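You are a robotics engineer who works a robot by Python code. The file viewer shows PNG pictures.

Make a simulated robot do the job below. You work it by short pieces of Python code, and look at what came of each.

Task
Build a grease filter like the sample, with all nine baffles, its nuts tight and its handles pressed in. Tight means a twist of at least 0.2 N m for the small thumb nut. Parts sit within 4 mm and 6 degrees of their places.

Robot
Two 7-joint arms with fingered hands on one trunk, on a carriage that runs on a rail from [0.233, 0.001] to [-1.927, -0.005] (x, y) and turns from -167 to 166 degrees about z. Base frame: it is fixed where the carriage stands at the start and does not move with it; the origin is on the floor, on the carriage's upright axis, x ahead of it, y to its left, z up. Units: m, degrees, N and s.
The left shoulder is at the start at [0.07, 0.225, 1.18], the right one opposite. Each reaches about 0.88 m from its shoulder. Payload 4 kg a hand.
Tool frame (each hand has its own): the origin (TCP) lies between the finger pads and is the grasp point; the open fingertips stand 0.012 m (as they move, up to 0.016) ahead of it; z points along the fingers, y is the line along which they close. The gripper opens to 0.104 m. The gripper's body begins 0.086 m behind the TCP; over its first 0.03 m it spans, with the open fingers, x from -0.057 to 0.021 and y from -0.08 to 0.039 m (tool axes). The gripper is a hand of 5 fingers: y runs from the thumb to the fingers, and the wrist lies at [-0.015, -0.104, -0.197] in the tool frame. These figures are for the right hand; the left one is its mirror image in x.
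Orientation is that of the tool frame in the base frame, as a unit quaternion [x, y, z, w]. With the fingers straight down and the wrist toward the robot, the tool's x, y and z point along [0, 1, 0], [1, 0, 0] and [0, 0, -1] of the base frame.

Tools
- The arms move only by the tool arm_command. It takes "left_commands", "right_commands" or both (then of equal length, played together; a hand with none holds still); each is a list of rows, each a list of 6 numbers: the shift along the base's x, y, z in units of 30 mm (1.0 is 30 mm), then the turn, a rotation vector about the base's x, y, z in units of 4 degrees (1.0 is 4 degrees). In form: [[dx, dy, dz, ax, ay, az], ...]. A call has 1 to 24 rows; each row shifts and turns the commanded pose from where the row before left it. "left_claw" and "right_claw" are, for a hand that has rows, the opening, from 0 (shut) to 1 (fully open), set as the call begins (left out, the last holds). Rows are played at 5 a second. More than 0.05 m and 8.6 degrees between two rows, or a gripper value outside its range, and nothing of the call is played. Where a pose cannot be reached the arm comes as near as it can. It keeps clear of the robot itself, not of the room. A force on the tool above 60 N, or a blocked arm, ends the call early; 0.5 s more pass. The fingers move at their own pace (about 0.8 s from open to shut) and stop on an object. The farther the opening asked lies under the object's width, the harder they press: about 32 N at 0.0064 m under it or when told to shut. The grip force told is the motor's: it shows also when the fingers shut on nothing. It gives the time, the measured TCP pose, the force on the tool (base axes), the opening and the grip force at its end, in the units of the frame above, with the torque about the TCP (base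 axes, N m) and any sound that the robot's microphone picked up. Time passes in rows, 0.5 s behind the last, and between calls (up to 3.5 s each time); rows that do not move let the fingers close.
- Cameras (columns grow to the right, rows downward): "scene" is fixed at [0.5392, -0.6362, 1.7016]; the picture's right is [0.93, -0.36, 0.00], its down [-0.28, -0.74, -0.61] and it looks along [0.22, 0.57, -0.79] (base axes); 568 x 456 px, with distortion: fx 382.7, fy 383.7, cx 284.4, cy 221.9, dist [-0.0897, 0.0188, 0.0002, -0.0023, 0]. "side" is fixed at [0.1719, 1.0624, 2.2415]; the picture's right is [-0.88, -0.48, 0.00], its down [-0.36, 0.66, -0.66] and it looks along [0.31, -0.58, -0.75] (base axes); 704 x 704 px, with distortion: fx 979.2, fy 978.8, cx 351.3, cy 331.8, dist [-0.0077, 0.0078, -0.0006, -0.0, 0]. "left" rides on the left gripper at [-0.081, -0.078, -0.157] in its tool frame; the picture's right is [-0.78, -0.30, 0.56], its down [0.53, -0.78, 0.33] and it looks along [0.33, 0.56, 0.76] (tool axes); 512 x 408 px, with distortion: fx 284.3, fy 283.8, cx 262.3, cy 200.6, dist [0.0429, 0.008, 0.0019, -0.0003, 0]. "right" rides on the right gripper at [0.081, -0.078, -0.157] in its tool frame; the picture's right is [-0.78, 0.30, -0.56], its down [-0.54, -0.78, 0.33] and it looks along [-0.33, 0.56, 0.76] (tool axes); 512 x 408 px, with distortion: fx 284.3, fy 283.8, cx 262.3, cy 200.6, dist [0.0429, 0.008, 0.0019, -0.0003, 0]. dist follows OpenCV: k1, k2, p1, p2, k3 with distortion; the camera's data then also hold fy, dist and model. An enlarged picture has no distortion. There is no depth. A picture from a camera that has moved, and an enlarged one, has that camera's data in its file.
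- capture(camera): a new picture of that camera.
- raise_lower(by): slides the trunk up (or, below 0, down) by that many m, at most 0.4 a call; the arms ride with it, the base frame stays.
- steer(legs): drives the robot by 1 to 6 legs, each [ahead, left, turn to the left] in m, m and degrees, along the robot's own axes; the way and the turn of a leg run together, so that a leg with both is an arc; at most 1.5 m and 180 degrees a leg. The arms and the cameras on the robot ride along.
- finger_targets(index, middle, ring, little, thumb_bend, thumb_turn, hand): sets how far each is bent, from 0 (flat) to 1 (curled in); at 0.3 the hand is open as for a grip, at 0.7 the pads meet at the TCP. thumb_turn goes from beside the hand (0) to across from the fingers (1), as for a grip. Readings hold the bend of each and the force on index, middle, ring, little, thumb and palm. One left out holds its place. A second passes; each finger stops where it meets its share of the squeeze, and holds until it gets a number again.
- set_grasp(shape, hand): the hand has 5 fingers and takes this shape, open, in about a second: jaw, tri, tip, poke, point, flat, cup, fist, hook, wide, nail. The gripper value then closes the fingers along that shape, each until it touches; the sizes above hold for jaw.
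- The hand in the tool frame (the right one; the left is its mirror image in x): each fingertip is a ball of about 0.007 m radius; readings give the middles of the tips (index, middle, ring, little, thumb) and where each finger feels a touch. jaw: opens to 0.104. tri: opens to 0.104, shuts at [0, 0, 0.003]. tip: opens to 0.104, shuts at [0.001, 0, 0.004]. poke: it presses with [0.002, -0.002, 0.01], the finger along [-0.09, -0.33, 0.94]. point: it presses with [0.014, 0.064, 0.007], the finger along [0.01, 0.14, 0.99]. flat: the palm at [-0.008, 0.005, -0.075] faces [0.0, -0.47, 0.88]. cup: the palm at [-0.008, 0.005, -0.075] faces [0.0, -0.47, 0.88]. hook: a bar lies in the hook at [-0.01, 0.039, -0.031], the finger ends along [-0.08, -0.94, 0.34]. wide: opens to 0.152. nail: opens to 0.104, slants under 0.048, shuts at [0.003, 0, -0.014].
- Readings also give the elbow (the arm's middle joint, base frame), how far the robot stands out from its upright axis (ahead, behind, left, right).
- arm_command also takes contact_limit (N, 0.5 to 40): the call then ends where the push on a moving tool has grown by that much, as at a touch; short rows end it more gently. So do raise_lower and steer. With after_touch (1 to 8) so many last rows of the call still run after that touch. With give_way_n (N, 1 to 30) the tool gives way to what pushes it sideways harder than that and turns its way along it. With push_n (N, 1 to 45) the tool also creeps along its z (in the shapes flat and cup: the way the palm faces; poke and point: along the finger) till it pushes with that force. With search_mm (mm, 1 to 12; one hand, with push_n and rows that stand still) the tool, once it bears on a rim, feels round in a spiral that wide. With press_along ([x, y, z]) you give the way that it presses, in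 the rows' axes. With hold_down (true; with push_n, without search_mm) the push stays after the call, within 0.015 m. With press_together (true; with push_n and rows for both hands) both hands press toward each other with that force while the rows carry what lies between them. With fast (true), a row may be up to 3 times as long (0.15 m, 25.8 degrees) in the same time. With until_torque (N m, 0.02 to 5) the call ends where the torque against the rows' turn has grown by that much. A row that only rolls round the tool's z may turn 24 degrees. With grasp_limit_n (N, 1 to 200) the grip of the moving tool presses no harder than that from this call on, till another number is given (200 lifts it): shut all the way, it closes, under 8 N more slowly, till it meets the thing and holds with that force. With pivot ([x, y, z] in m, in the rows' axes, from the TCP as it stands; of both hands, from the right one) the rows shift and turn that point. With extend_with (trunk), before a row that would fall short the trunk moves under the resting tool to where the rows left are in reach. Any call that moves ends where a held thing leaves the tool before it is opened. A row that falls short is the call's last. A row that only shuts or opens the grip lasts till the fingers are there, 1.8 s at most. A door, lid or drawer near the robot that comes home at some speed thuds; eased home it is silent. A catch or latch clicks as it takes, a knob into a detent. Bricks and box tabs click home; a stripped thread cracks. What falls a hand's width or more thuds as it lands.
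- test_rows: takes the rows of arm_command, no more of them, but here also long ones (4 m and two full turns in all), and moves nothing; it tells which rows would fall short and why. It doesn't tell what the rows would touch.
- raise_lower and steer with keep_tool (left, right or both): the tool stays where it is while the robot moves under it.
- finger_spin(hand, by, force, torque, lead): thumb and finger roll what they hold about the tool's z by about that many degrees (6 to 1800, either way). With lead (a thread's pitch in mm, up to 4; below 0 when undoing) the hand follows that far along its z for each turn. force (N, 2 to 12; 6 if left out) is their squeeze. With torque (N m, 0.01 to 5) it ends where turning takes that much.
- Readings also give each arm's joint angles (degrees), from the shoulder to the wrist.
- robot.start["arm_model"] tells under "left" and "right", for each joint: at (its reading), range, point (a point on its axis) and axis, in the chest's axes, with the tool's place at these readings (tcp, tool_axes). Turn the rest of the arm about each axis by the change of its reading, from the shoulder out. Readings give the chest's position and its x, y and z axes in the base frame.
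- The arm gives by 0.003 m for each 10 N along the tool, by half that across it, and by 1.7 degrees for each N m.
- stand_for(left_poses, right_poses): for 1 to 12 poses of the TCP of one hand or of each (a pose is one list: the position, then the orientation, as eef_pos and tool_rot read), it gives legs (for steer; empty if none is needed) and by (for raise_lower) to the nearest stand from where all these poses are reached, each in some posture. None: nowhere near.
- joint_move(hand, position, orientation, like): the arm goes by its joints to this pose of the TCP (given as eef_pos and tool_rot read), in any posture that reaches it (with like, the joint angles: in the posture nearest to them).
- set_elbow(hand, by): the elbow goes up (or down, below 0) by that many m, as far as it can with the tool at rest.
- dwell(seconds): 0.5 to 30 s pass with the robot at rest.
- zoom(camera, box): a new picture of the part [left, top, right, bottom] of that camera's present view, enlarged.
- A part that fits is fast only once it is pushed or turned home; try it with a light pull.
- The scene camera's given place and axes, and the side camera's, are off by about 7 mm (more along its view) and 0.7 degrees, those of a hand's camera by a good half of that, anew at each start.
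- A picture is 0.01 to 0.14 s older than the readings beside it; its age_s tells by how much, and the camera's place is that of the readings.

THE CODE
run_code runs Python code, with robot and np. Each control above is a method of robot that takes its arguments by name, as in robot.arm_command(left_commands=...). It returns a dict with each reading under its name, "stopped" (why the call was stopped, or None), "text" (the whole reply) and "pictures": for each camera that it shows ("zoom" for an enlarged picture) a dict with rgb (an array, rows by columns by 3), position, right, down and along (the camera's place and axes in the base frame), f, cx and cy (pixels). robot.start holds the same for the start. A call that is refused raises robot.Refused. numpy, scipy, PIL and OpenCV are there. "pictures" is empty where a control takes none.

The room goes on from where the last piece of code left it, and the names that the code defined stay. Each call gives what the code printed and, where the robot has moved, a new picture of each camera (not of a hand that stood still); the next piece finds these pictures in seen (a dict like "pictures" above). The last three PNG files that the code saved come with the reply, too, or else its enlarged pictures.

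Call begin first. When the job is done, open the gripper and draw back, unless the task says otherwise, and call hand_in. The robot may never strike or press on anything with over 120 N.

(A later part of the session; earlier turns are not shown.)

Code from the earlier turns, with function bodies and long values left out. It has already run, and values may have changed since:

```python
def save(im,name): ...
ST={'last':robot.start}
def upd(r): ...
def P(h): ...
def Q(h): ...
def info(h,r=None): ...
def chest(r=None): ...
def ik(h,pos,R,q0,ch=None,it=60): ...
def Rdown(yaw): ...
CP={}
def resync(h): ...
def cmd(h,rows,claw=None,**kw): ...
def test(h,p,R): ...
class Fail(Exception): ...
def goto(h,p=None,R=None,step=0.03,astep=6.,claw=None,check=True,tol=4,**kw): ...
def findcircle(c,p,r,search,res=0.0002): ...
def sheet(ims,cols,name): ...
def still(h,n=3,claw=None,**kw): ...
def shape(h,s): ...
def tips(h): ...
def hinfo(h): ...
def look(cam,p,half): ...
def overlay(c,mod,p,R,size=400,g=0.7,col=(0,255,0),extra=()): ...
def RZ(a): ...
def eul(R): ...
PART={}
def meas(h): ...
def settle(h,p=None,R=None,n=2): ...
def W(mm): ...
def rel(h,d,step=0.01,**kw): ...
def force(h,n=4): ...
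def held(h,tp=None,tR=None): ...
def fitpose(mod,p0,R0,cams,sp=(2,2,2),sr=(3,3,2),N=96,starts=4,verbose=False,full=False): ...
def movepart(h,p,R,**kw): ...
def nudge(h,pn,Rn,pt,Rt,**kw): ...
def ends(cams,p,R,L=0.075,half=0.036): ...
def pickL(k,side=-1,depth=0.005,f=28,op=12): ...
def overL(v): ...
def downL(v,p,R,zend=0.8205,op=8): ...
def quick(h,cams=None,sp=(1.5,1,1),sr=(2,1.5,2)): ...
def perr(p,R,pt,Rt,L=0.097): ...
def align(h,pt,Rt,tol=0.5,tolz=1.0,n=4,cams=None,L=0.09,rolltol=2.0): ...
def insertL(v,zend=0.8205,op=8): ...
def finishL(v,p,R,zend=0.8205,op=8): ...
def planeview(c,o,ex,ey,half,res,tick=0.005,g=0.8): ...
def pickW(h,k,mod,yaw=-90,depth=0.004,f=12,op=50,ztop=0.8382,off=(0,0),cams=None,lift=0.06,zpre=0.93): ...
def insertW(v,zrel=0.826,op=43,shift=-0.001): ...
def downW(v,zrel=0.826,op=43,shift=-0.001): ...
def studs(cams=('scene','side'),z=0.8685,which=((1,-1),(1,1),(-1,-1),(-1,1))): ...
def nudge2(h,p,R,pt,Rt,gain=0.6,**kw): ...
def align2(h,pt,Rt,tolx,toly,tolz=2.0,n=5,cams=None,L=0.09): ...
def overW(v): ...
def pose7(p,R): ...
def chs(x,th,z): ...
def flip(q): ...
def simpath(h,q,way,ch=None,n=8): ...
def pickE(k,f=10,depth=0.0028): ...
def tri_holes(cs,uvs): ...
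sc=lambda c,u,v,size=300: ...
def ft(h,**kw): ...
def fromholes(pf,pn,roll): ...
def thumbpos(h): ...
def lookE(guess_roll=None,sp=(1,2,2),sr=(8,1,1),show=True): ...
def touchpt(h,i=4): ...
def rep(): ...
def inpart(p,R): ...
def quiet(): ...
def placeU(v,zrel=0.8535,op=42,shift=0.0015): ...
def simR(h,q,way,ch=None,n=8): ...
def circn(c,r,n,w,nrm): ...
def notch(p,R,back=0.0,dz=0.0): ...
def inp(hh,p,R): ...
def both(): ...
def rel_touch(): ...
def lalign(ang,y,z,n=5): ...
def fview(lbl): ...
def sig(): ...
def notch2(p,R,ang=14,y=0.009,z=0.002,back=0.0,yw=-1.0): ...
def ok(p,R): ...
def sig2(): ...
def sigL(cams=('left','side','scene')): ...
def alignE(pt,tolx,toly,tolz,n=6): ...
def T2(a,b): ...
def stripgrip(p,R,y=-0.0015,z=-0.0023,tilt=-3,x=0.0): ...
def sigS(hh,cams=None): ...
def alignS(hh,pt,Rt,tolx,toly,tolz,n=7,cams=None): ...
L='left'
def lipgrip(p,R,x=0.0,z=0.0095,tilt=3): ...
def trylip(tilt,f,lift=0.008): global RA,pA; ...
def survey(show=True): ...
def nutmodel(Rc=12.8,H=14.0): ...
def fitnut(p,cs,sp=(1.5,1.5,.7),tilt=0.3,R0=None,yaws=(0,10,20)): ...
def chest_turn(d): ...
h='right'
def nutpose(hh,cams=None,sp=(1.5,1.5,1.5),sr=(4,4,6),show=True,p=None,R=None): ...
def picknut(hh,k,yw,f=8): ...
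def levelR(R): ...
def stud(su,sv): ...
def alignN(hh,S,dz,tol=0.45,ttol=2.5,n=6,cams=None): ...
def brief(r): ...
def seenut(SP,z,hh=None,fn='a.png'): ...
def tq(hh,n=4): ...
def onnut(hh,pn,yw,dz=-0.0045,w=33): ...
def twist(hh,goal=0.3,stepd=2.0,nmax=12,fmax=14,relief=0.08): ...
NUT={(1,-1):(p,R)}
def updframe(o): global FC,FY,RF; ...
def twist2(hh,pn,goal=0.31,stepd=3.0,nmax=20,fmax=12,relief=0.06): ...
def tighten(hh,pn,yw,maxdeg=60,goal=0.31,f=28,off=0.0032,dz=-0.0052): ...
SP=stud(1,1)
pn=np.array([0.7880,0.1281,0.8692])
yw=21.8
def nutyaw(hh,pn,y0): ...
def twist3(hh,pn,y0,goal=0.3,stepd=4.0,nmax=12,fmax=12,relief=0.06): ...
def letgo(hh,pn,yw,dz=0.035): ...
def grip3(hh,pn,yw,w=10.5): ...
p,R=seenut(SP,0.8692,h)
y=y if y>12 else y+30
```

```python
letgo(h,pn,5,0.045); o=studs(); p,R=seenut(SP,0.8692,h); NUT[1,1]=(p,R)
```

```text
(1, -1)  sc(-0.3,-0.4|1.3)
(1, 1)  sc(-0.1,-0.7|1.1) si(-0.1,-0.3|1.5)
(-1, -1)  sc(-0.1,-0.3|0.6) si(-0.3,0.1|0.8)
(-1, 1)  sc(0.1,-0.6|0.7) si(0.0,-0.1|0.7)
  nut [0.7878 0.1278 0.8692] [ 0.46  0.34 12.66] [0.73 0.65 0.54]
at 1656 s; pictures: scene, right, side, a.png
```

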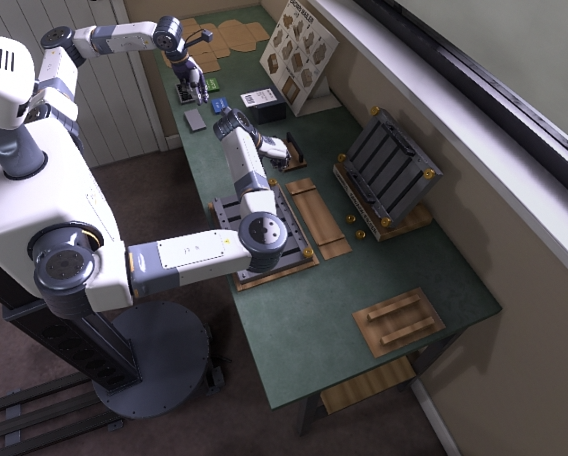

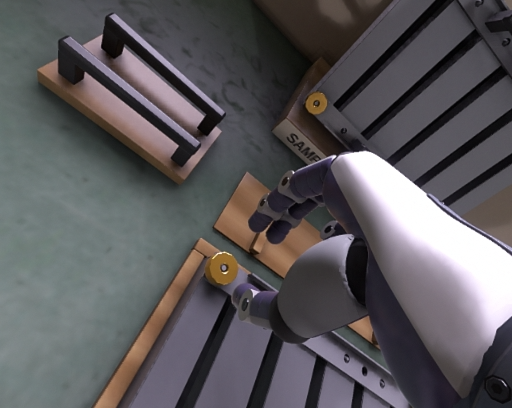

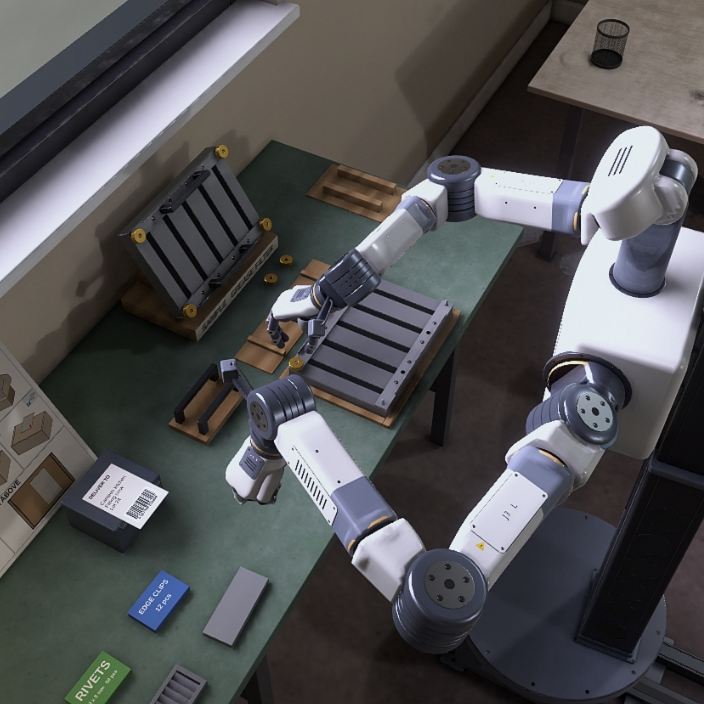

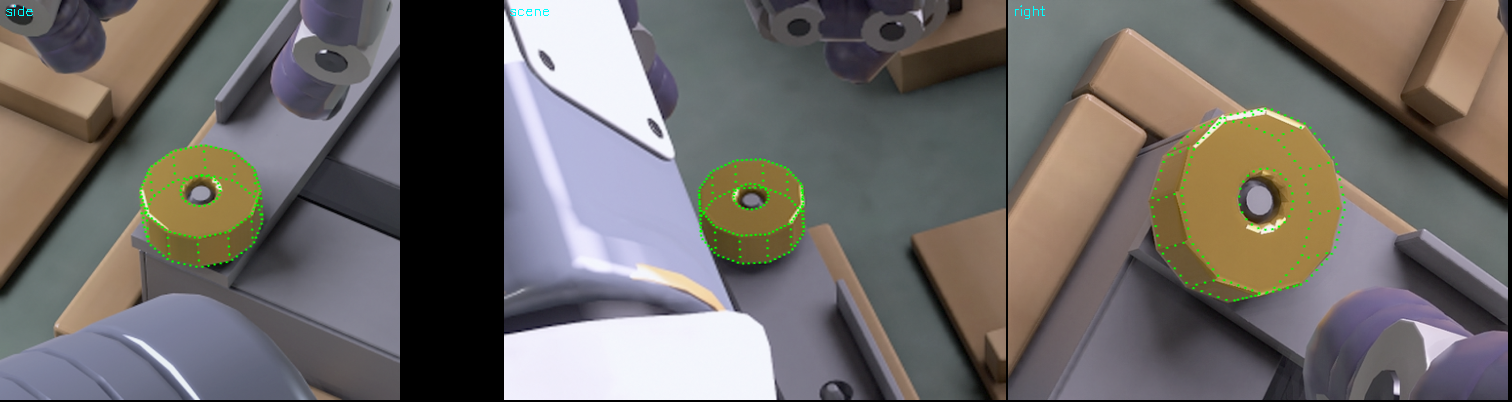

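```python
goto(h,[0.80,-0.10,0.98],Rdown(-40),step=0.025,astep=5,tol=8); shape(h,'tip'); still(h,2,W(32))
r=upd(robot.steer(legs=[[0,0,20]])); print(r['stopped'],r['robot x, y, heading']); resync(h); resync(L); info(h); info(L); print(eul(Q(h)*Rdown(0).inv()))
k='N1'; yw=5.2-90; p,R=PART[k]; Rg=Rdown(yw); g=p+[0,0,-0.0038]-Rg.apply([0,0,0.0032])
print(test(h,g,Rg)['text'][:300]); print(ik(h,g,Rg,ST['last']['right_joint angles'],it=150))
```

```text
None [0.224, -0.0005, 25.2]
right t 1663.1 pos [0.7994 0.1036 0.9806] F [0.4, 0.8, -0.4] T [-0.01, 0.01, 0.01] w 0.0329 gf 0.0 J [96.8, 31.9, -91.2, 104.3, 62.4, -107.0, 112.0] stop None
left t 1663.1 pos [0.4895 0.5429 0.9983] F [0.0, -0.1, -0.2] T [-0.01, -0.02, 0.02] w 0.0312 gf 0.2 J [117.7, 79.0, -106.9, 111.8, -91.2, 89.3, -79.7] stop None
[ -0.35   0.1  -19.95]
every row is in reach
right fingertips at the last pose, as now bent (base frame): [[0.962, -0.144, 0.829], [0.951, -0.118, 0.88], [0.934, -0.116, 0.889], [0.923, -0.116, 0.895], [0.958, -0.097, 0.83]]
(array([  85.0125,   39.0499, -100.8441,   62.4049,   66.4309, -101.7885,  133.848 ]), np.float64(3.7998224747530067e-16))
at 1663 s; pictures: scene, right, left, side
```

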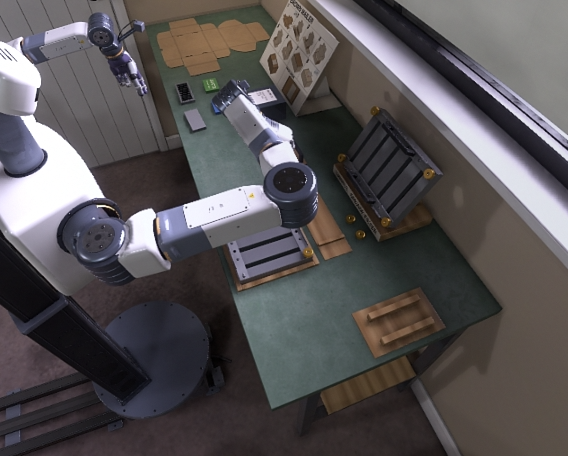

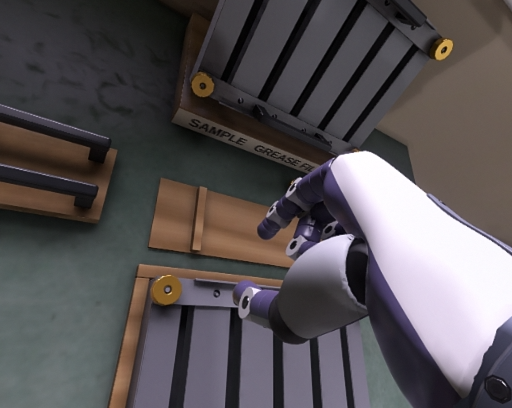

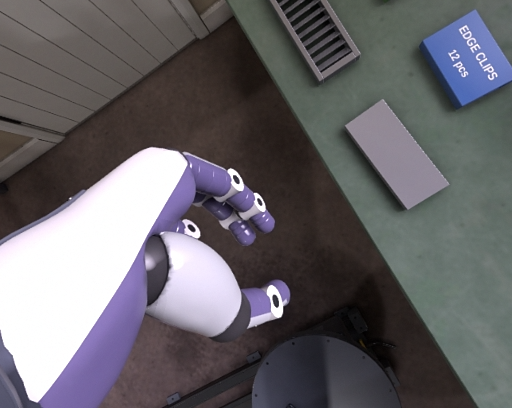

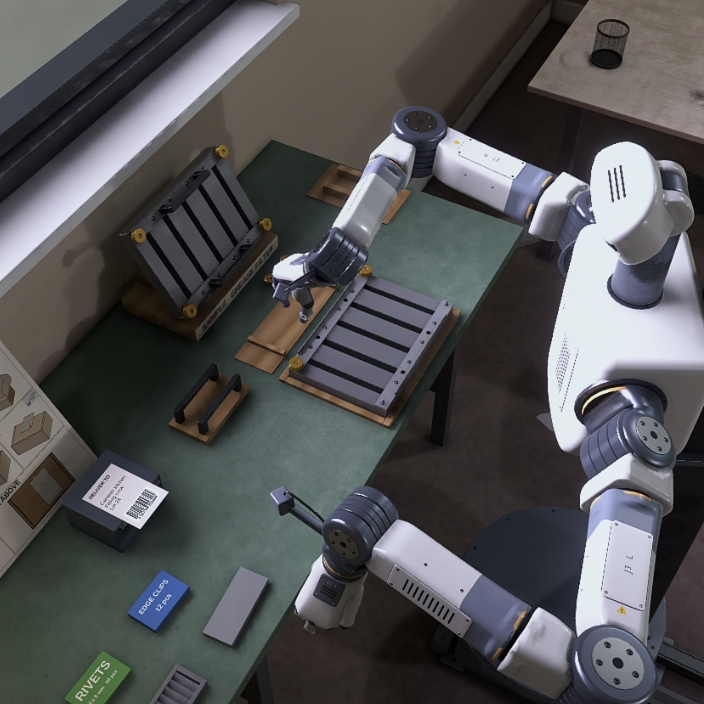

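```python
goto(h,g+[-0.08,0,0.11],Rg,step=0.02,astep=5,tol=8)
r=goto(h,g+[-0.015,0,0.045],Rg,step=0.008,contact_limit=3,tol=8); assert not r['stopped']
r=goto(h,g+[0,0,0.018],Rg,step=0.006,contact_limit=3,tol=8); assert not r['stopped']
print(settle(h,n=2)); info(h); inp(h,p,RZ(yw))
cs=[look(c,g+[0.02,0.03,0.08],0.14) for c in ('side','scene')]; sheet([overlay(c,'N',p,R,600) for c in cs],2,'a.png')
```

```text
(array([0.7945, 0.1812, 0.2523]), array([ 0.0525, -0.0063, -0.0895]))
right t 1674.2 pos [ 0.9603 -0.1209  0.8516] F [-0.6, -0.2, 0.5] T [0.04, 0.01, -0.01] w 0.0329 gf 0.0 J [96.1, 37.1, -119.3, 63.4, 80.0, -95.7, 135.7] stop None
right tips in part [[23.0, 0.7, 13.5], [-3.4, -7.5, 64.6], [-24.5, 1.5, 15.1]] touch [None, None, None] ff [0.0, 0.1, 0.0, 0.0, 0.0, 0.0]
at 1674 s; pictures: scene, right, side, a.png
```

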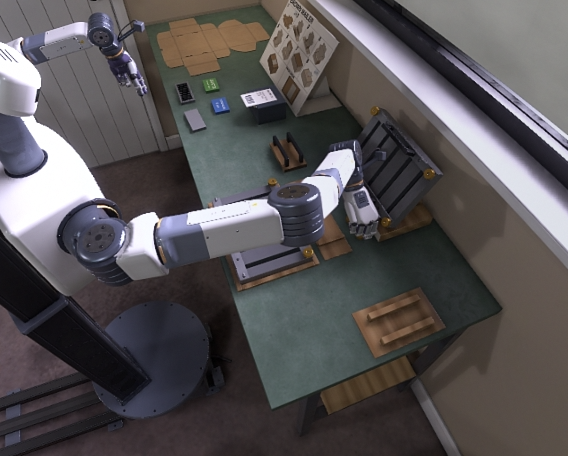

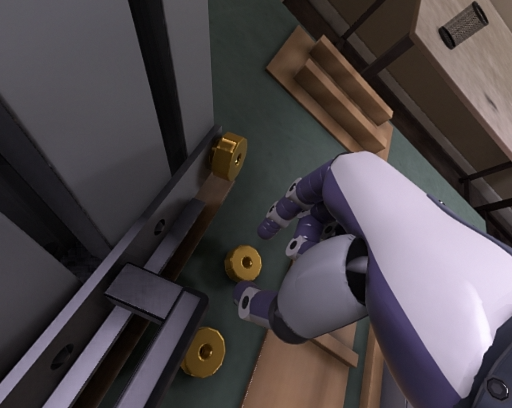

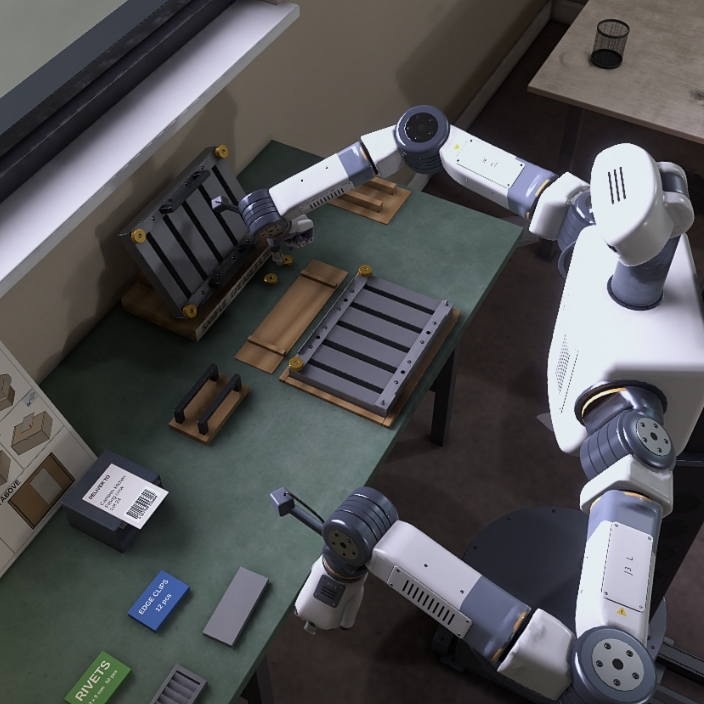

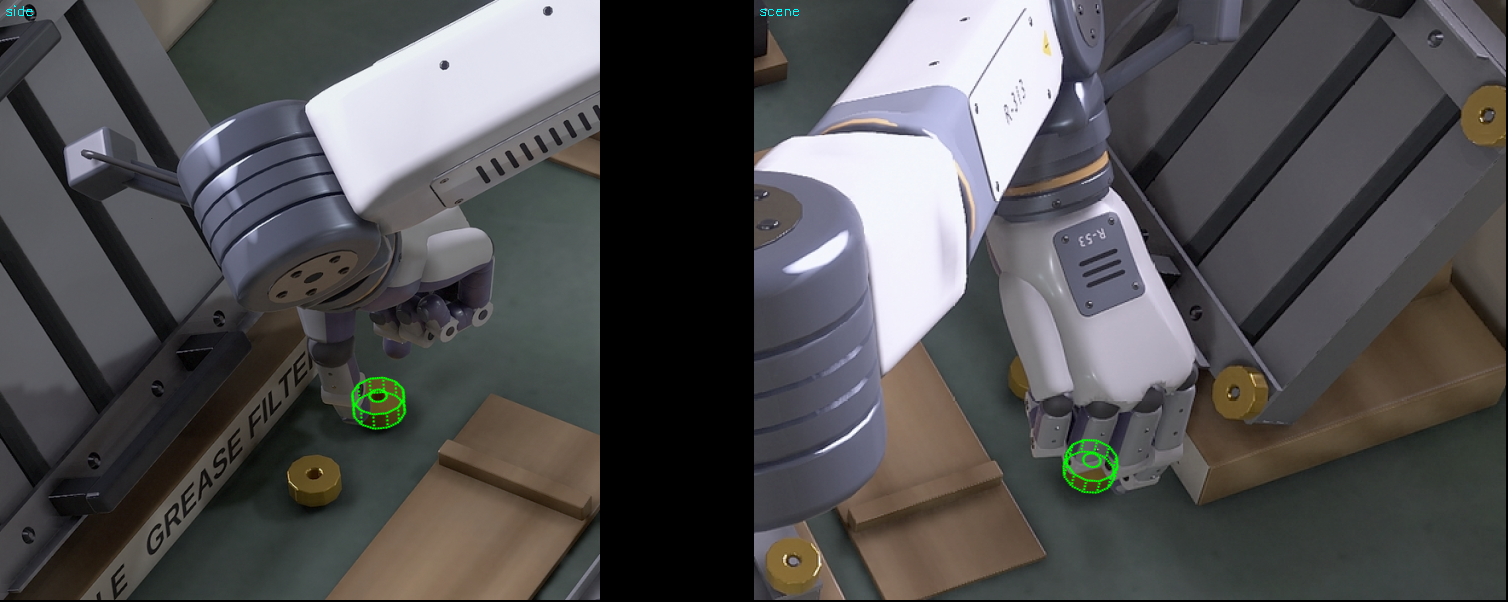

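```python
c=look(h,p,0.028); pp,RR,q=fitpose('N',p,R,[c],(2,2,0.3),(0.3,0.3,2),starts=3,full=True); print((pp-p)*1000,q)
save(overlay(c,'N',pp,RR,400),'b.png') if False else None
PART['N1h']=(np.array([*(p[:2]+0.8*(pp-p)[:2]),p[2]]),R)
p,R=picknut(h,'N1h',yw)
```

```text
[0.9144 0.1658 0.6691] [0.8861]
right tips in part [[-0.3, -22.9, -5.7], [-8.7, 3.5, 45.3], [0.2, 24.6, -4.2]] touch [None, None, None] ff [0.1, 0.0, 0.0, 0.0, 0.0, 0.1]
right tips in part [[0.2, -17.4, -5.8], [-9.3, 3.2, 55.2], [-0.4, 17.9, -4.7]] touch [[0.2, -12.6, -6.8], None, [0.3, 13.3, -4.8]] ff [8.5, 0.1, 0.1, 0.0, 7.0, 0.1]
  nut [ 0.96   -0.1204  0.8461] [ 2.82 -1.85  3.04] [0.6 0.5 0.2] in tool [-0.3  0.6 -1.6]
right tips in part [[1.6, -17.2, -4.9], [-6.2, 7.4, 55.8], [-0.4, 18.0, -5.4]] touch [[-0.6, -13.6, -5.5], None, [0.4, 13.6, -5.4]] ff [6.9, 0.1, 0.1, 0.0, 7.0, 0.0]
at 1680 s; pictures: scene, right, side, a.png
```

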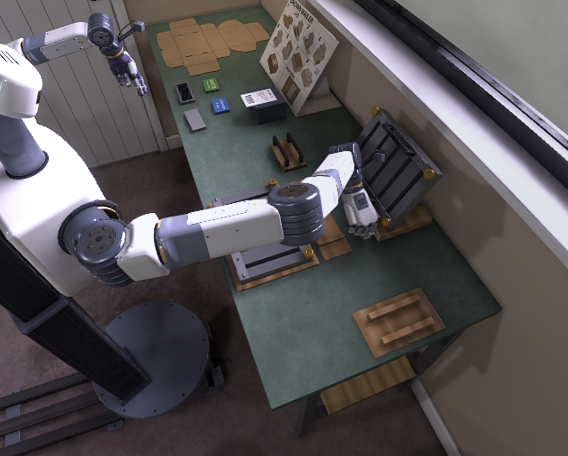

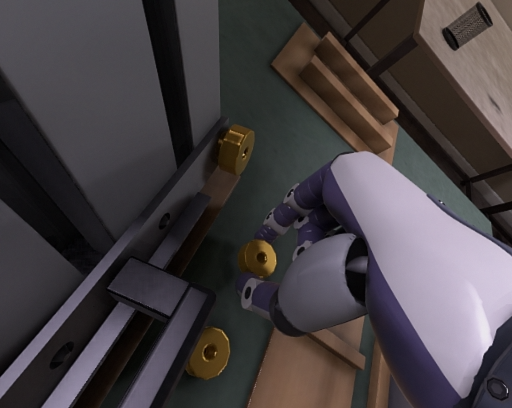

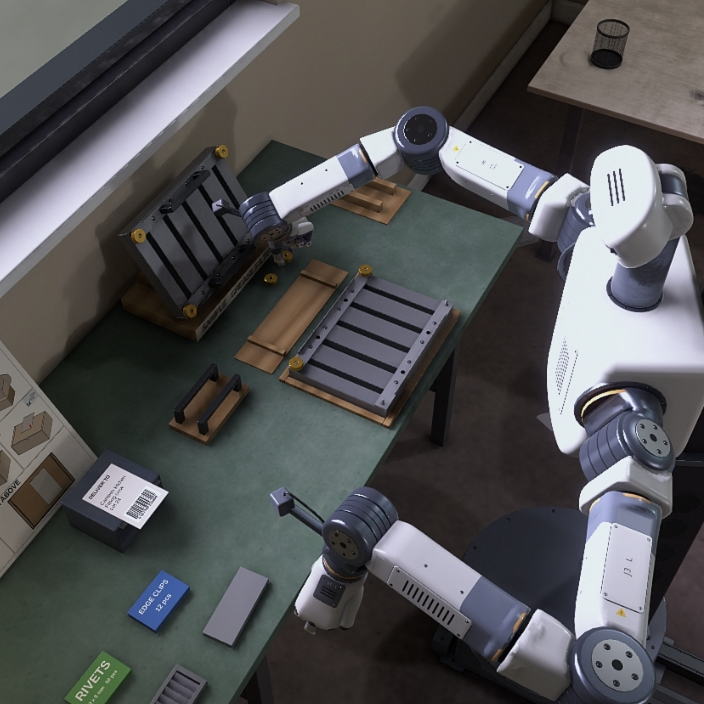

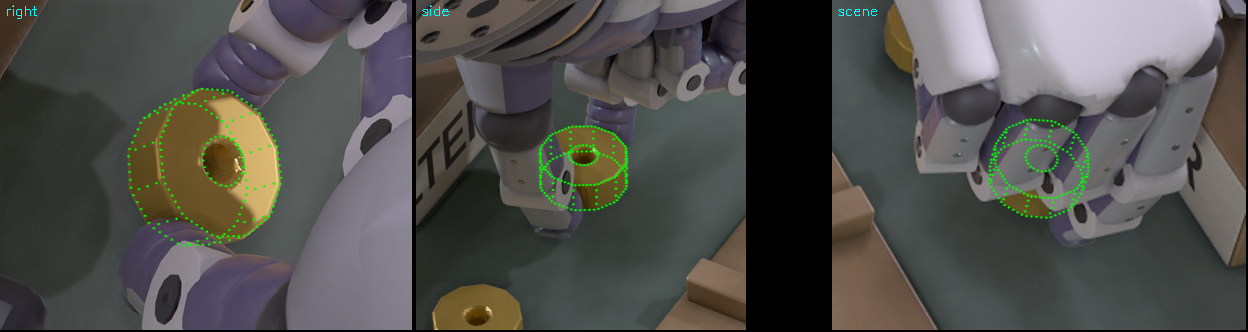

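```python
rel(h,[-0.02,0,0.04],0.008,contact_limit=3,tol=8); goto(h,[0.86,-0.10,0.95],Rdown(-70),step=0.02,astep=4,tol=8); goto(h,[0.80,-0.02,0.96],Rdown(0),step=0.02,astep=5,tol=8); info(h)
def chest_at(x,hd,z=None):
    c,Rc=chest(); return np.array([x-0.002,0,z or c[2]]),RZ(hd).as_matrix()
q0=ST['last']['right_joint angles']
for x,hd in ((0.224,25),(0.224,0),(0.1,0),(0.1,15)):
  for su,sv in ((-1,-1),(-1,1)):
    q=q0; s=''
    for yw in (0,30,60,90,120,150,180,210):
        q,e=ik(h,stud(su,sv),Rdown(yw),q,chest_at(x,hd),it=120)
        if yw in(0,150,180,210): s+=' | %d:%s %.0f'%(yw,q.round(0).astype(int).tolist(),e*1000)
    print(x,hd,(su,sv),s)
```

```text
right t 1686.9 pos [ 0.8005 -0.021   0.9601] F [-0.2, 0.3, 0.8] T [0.03, -0.01, -0.01] w 0.0211 gf 8.7 J [117.6, 57.7, -118.8, 124.4, 61.2, -78.4, 94.8] stop None
0.224 25 (-1, -1)  | 0:[48, 97, -79, 144, 24, -84, 102] 167 | 150:[-31, 113, 5, 125, -45, 59, 73] 0 | 180:[-43, 125, 16, 123, -45, 67, 53] 0 | 210:[-49, 133, 23, 125, -54, 74, 40] 0
0.224 25 (-1, 1)  | 0:[97, 17, -111, 129, 58, -99, 139] 0 | 150:[68, 36, -75, 107, 105, -77, -60] 0 | 180:[76, 28, -85, 97, 115, -88, -87] 0 | 210:[85, 20, -95, 92, 119, -98, -112] 0
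0.224 0 (-1, -1)  | 0:[74, 51, -93, 144, 35, -92, 93] 6 | 150:[75, 45, -84, 106, 116, -89, -90] 0 | 180:[85, 37, -96, 103, 118, -97, -113] 0 | 210:[93, 29, -106, 104, 115, -102, -135] 0
0.224 0 (-1, 1)  | 0:[92, -5, -104, 111, 54, -94, 120] 0 | 150:[74, 2, -82, 81, 108, -83, -74] 0 | 180:[80, -7, -89, 69, 116, -97, -102] 0 | 210:[85, -16, -97, 63, 117, -107, -129] 0
0.1 0 (-1, -1)  | 0:[75, 47, -86, 122, 41, -80, 78] 0 | 150:[80, 31, -86, 74, 117, -98, -106] 0 | 180:[87, 24, -98, 70, 117, -106, -132] 0 | 210:[92, 19, -106, 73, 111, -110, -156] 0
0.1 0 (-1, 1)  | 0:[85, 0, -97, 93, 47, -87, 97] 0 | 150:[78, -10, -79, 42, 109, -95, -97] 0 | 180:[81, -23, -81, 11, 100, -113, -136] 56 | 210:[82, -23, -91, 2, 91, -115, -170] 158
0.1 15 (-1, -1)  | 0:[67, 70, -80, 134, 39, -81, 83] 0 | 150:[74, 56, -80, 90, 118, -94, -101] 0 | 180:[85, 49, -95, 87, 117, -103, -125] 0 | 210:[92, 43, -106, 90, 111, -107, -148] 0
0.1 15 (-1, 1)  | 0:[88, 18, -100, 107, 49, -90, 107] 0 | 150:[75, 17, -77, 68, 110, -89, -85] 0 | 180:[82, 7, -88, 55, 116, -103, -114] 0 | 210:[86, -1, -98, 49, 114, -112, -142] 0
at 1687 s; pictures: scene, right, side
```

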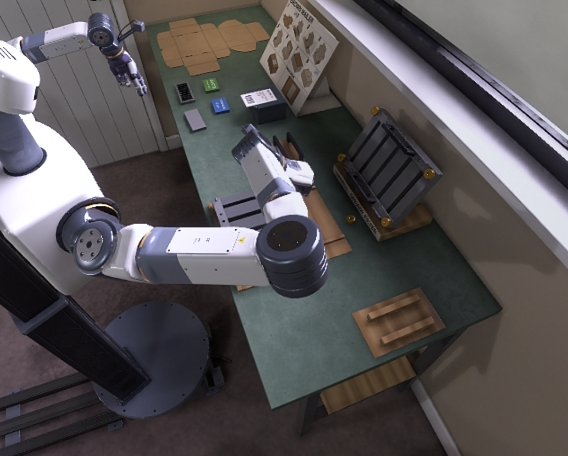

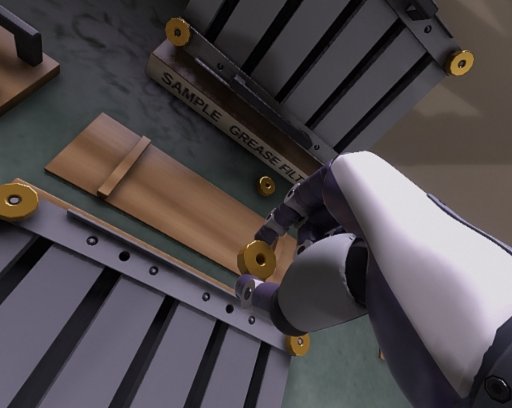

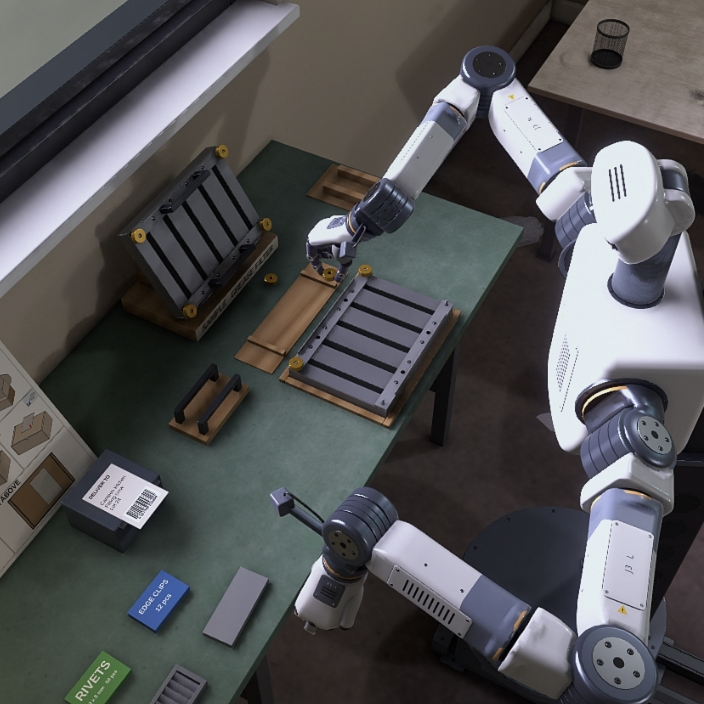

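```python
goto(h,[0.72,0.10,0.96],Rdown(60),step=0.02,astep=5,tol=8); info(h)
goto(h,[0.66,0.12,0.95],Rdown(120),step=0.02,astep=5,tol=8); info(h)
o=studs(which=((-1,1),(-1,-1))); SP=stud(-1,1); 
if (-1,1) in o: SP[:2]+=o[-1,1]
goto(h,SP+[0,0,0.05],Rdown(172),step=0.02,astep=5,tol=8); goto(h,SP+[0,0,0.032],Rdown(172),step=0.008,tol=8); print(settle(h,n=1))
pp,RR=held(h,*meas(h)); p,R=nutpose(h,p=pp,R=RZ(eul(RR)[2])); inp(h,p,R); info(h)
```

```text
right t 1689.8 pos [0.7201 0.0995 0.9607] F [0.0, -0.1, -0.1] T [-0.01, 0.02, 0.0] w 0.0211 gf 8.1 J [115.3, 50.7, -116.3, 123.8, 73.1, -47.2, 46.2] stop None
right t 1692.9 pos [0.6607 0.1184 0.9501] F [0.4, -0.2, -0.7] T [0.01, 0.03, -0.01] w 0.0191 gf 8.5 J [101.2, 46.7, -103.1, 111.8, 118.8, -52.2, -41.0] stop None
(-1, 1)  sc(0.1,-0.6|0.7) si(0.0,-0.1|0.7)
(-1, -1)  sc(-0.1,-0.3|0.6) si(-0.3,0.1|0.8)
(array([-0.1942, -0.7767, -0.8071]), array([0.0619, 0.2476, 0.2672]))
  nut [0.613  0.1247 0.9028] [  -0.45   -0.61 -101.94] [0.6 0.2 0.8] in tool [ 0.9 -1.5 -3.1]
right tips in part [[0.4, -16.9, -7.4], [-8.0, -0.5, 56.3], [-2.8, 17.2, -6.2]] touch [[-0.6, -13.1, -7.0], None, [-1.3, 13.1, -6.5]] ff [7.2, 0.0, 0.0, 0.0, 7.3, 0.1]
right t 1697.9 pos [0.6118 0.1257 0.8999] F [0.2, -0.1, -0.1] T [0.0, -0.02, 0.01] w 0.0213 gf 8.7 J [91.0, 31.4, -98.7, 100.4, 126.8, -76.2, -85.5] stop None
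at 1698 s; pictures: scene, right, side, a.png
```

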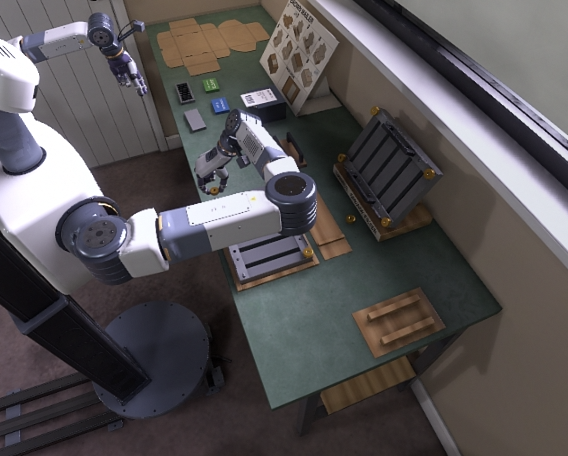

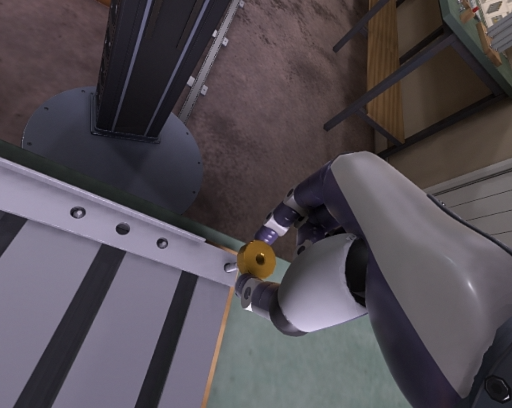

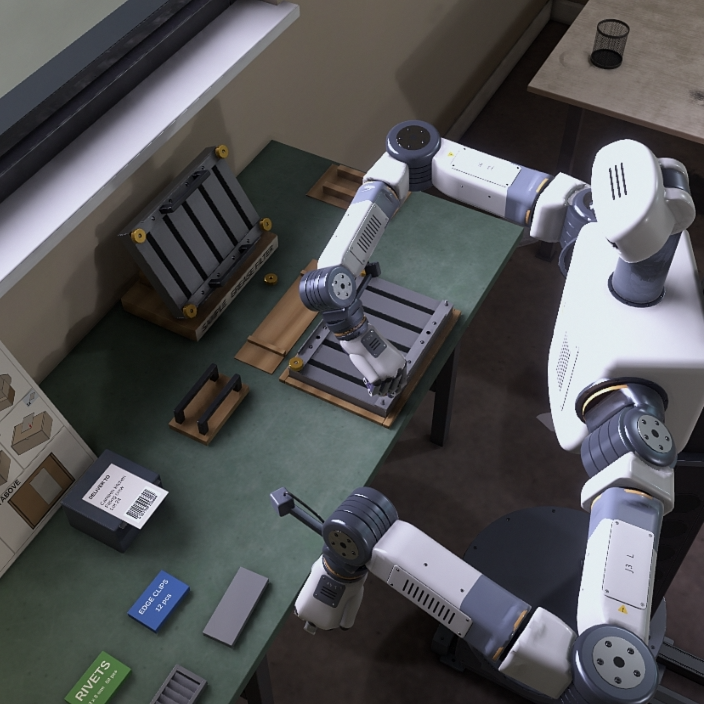

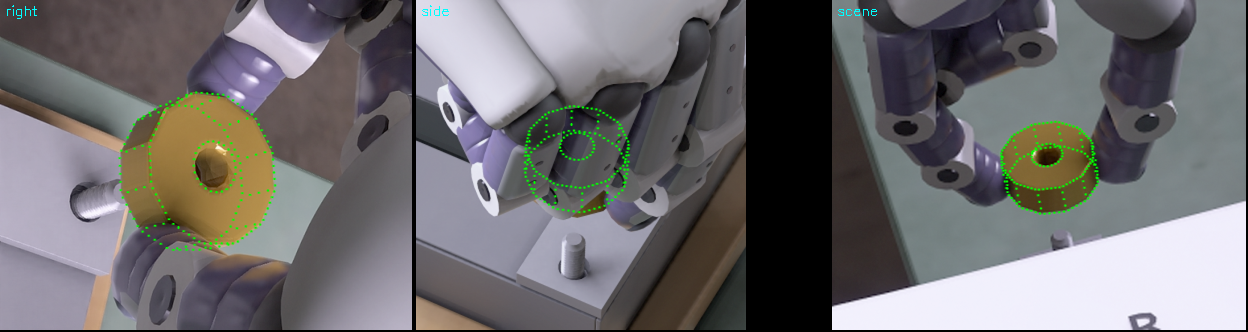

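```python
rel(h,[0,0,0.010],0.005); still(h,3)
tp,tR=meas(h); pn0=tp+tR.apply([-0.0004,0.0005,-0.0014])
c=look(h,pn0+[0,0,-0.015],0.04)
pp,RR,q=fitpose('N',pn0,RZ(eul(R)[2]),[c],(0.7,0.7,0.3),(3,3,4),starts=3,full=True); print('nut hand',pp,eul(RR),q,'in tool',tR.inv().apply(pp-tp)*1000)
c2=look('scene',pp,0.028); p2,R2,q=fitpose('N',pp,RR,[c2],(2,2,0.2),(3,3,4),starts=3,full=True); print('nut scene',p2,eul(R2),q)
cs=look(h,SP,0.016)
for z,rad in((0.8685,0.0022),(0.8555,0.0042),(0.8555,0.0038),(0.8555,0.0046)):
    o=findcircle(cs,np.array([SP[0],SP[1],z]),0.003,rad,0.00012); print(z,rad,(o[0]-SP)[:2]*1000,o[1])
sheet([overlay(c,'N',pp,RR,500),overlay(cs,'N',pp,RR,500),overlay(c2,'N',p2,R2,500)],3,'a.png')
```

```text
nut hand [0.6122 0.1265 0.911 ] [   1.43    0.32 -104.38] [0.6501] in tool [ 0.1643 -0.581  -1.3574]
nut scene [0.6131 0.1265 0.911 ] [  -2.     -0.64 -101.28] [0.7799]
0.8685 0.0022 [ 0.3081 -0.4121] 0.7225983118430178
0.8555 0.0042 [-0.1033  0.1454] 0.7947200766231859
0.8555 0.0038 [-0.1033  0.1454] 0.7947200766231859
0.8555 0.0046 [-0.1033  0.1454] 0.7947200766231859
at 1700 s; pictures: scene, right, side, a.png
```

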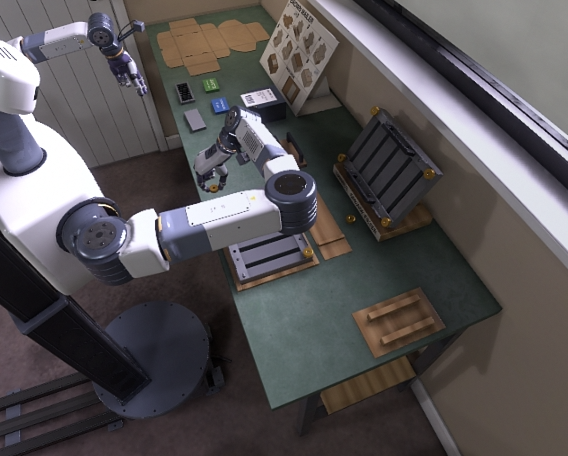

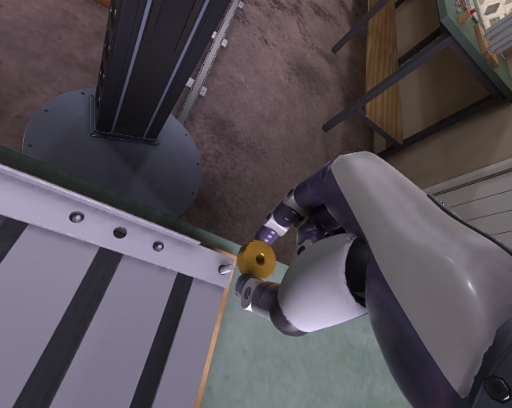

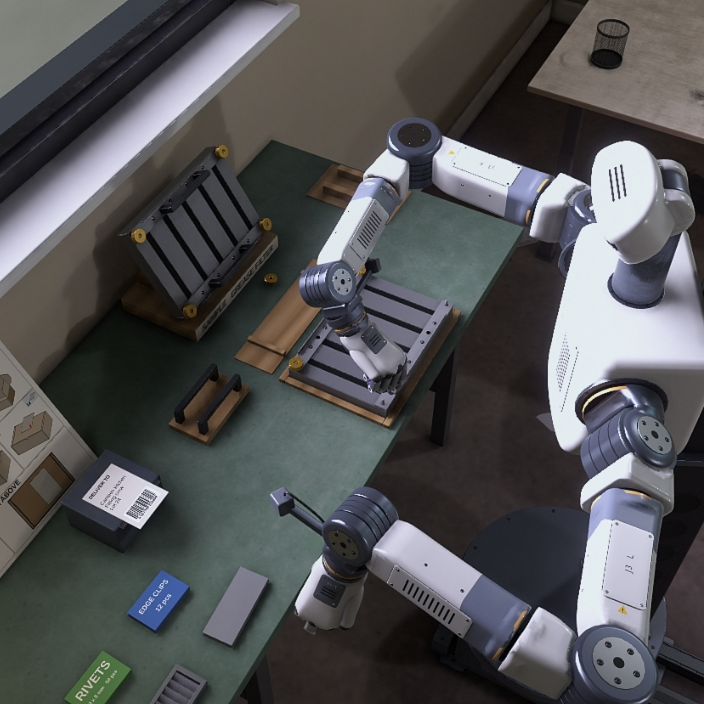

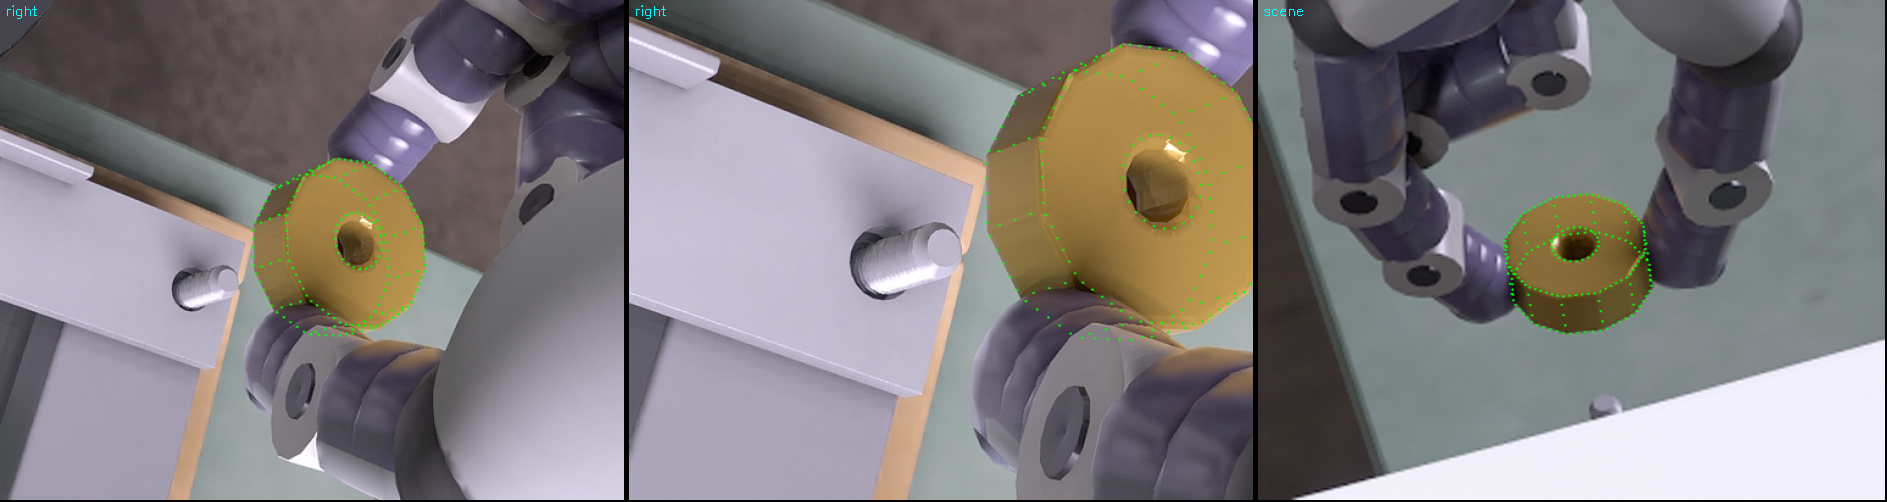

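```python
def alignN2(hh,S,dz,cams,o=(0.0001,-0.0003,-0.00135),tol=0.7,n=6):
    for i in range(n):
        tp,tR=meas(hh); pp,RR=held(hh,tp,tR); p0=tp+tR.apply(o)
        p,R=nutpose(hh,cams,sp=(1.2,1.2,0.25),sr=(2,2,5),show=False,p=p0,R=RZ(eul(RR)[2]))
        bot=p+R.apply([0,0,-0.007]); e=(bot-[0,0,0.007]-S-[0,0,dz])*1000; print('  err',e.round(1))
        if np.abs(e[:2]).max()<tol and abs(e[2])<1.5: return p,R
        gn=1.0 if np.abs(e).max()>2.5 else 0.75
        goto(hh,CP[hh][0]-e/1000*gn,None,step=0.005,check=False,tol=8); still(hh,2)
    raise Fail('not aligned')
p,R=alignN2(h,SP,0.005,[h,'scene'])
z0=meas(h)[0][2]
r=rel(h,[0,0,-0.016],0.0015,contact_limit=2.5); still(h,2); info(h); print('went',(z0-meas(h)[0][2])*1000)
p,R=seenut(SP,0.8733,h); inp(h,p,R); print((p-SP)*1000)
```

```text
nut [0.613  0.1259 0.9117] [  -2.43   -0.45 -100.79] [0.6 0.8] in tool [ 0.6 -1.4 -2.1]
  err [ 0.8 -0.7 24.2]
  nut [0.6123 0.126  0.8885] [  -2.55   -0.67 -100.86] [0.6 0.7] in tool [ 0.4 -1.  -1.9]
  err [ 0.1 -0.6  1. ]
STOPPED stopped in row 11 (right hand): the force on the tool changed by as much as was asked; the commanded pose now lies on the row's line, as far along as the tool got
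right t 1705.4 pos [0.6117 0.1269 0.8712] F [0.2, 0.3, 0.3] T [-0.02, 0.0, 0.02] w 0.0202 gf 8.1 J [89.3, 30.9, -101.0, 99.9, 125.4, -73.8, -87.2] stop None
went 15.13902620421026
  nut [0.6118 0.1266 0.8734] [-0.98 -0.37 14.18] [0.25 0.54 0.53]
right tips in part [[-14.3, 5.8, -4.5], [4.7, 5.2, 57.3], [14.9, -6.1, -5.7]] touch [[-11.8, 4.4, -5.0], None, [11.8, -5.5, -4.6]] ff [5.8, 0.1, 0.1, 0.0, 6.9, 0.0]
[-0.099  -0.0159  4.9364]
at 1705 s; pictures: scene, right, side, a.png
```

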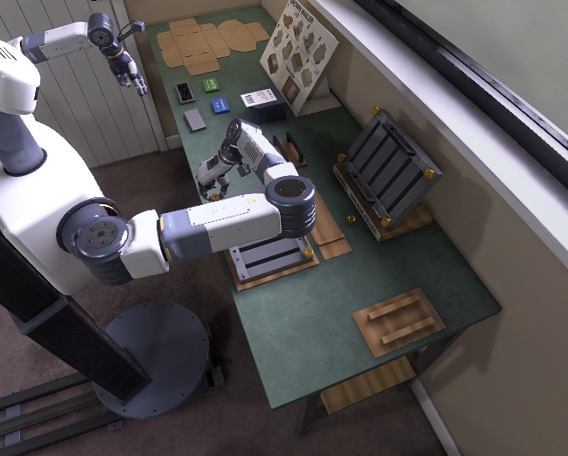

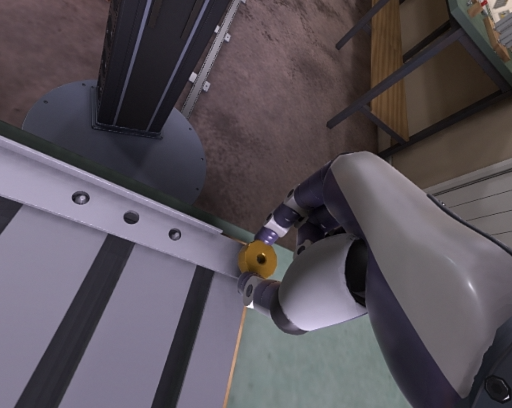

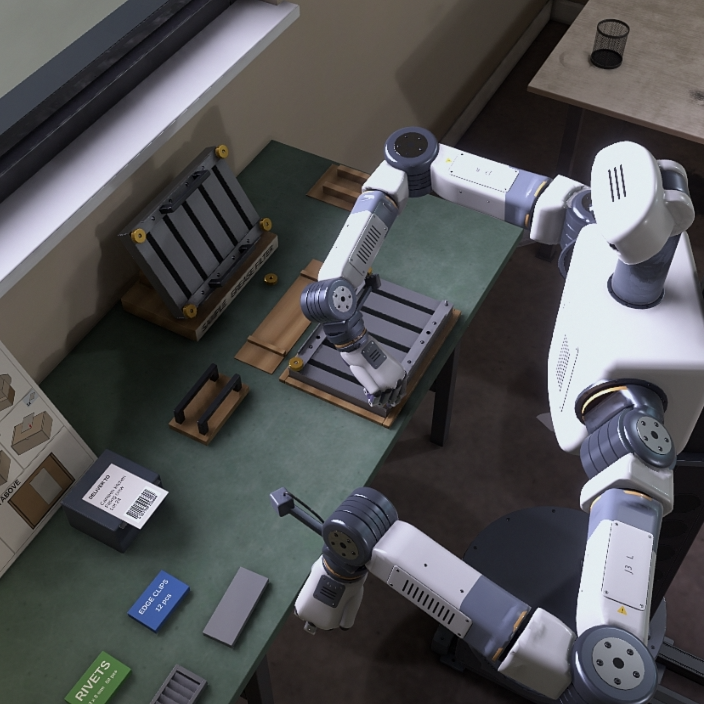

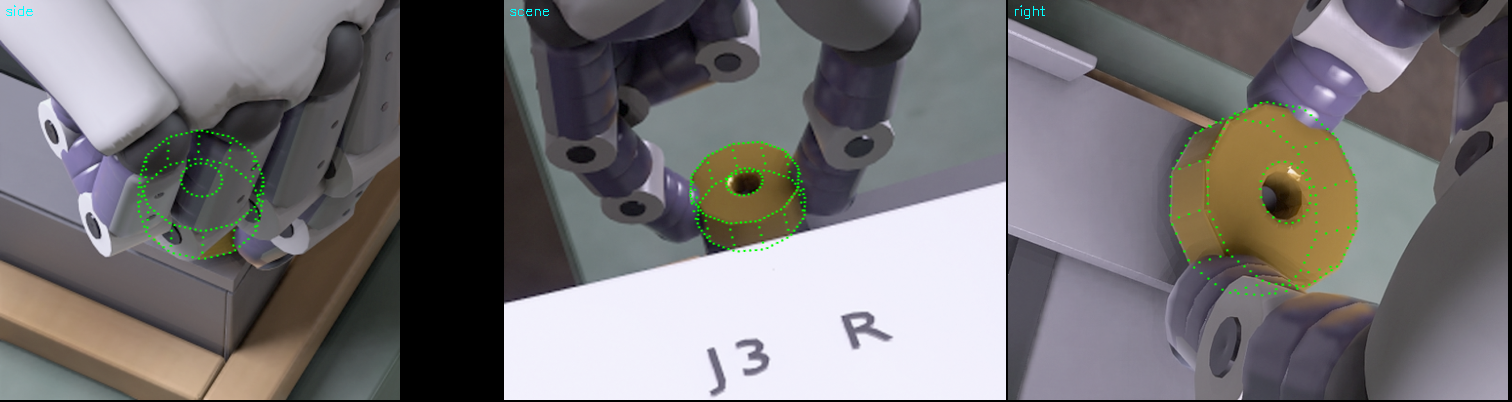

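```python
r=upd(robot.finger_spin(hand=h,by=1080,force=6,lead=1.15)); brief(r); resync(h); info(h,r); print(eul(Q(h)*Rdown(0).inv()))
still(h,2); p,R=seenut(SP,0.8697,h); inp(h,p,R)
```

```text
time: 1755.0 | fingers rolled: 1080.0 | strokes: 25
right t 1755.0 pos [0.6105 0.1259 0.8686] F [0.5, -0.2, 0.1] T [-0.02, 0.03, -0.01] w 0.0277 gf 0.0 J [89.0, 30.8, -101.1, 99.7, 125.1, -73.7, -87.3] stop None
[ -0.06  -0.25 172.3 ]
  nut [0.6119 0.1264 0.87  ] [-0.13  1.58 -1.92] [0.11 0.62 0.71]
right tips in part [[-21.0, 2.4, -5.3], [2.3, 8.2, 45.6], [20.1, -1.7, -3.9]] touch [None, None, None] ff [0.0, 0.1, 0.0, 0.0, 0.0, 0.0]
at 1756 s; pictures: scene, right, side, a.png
```

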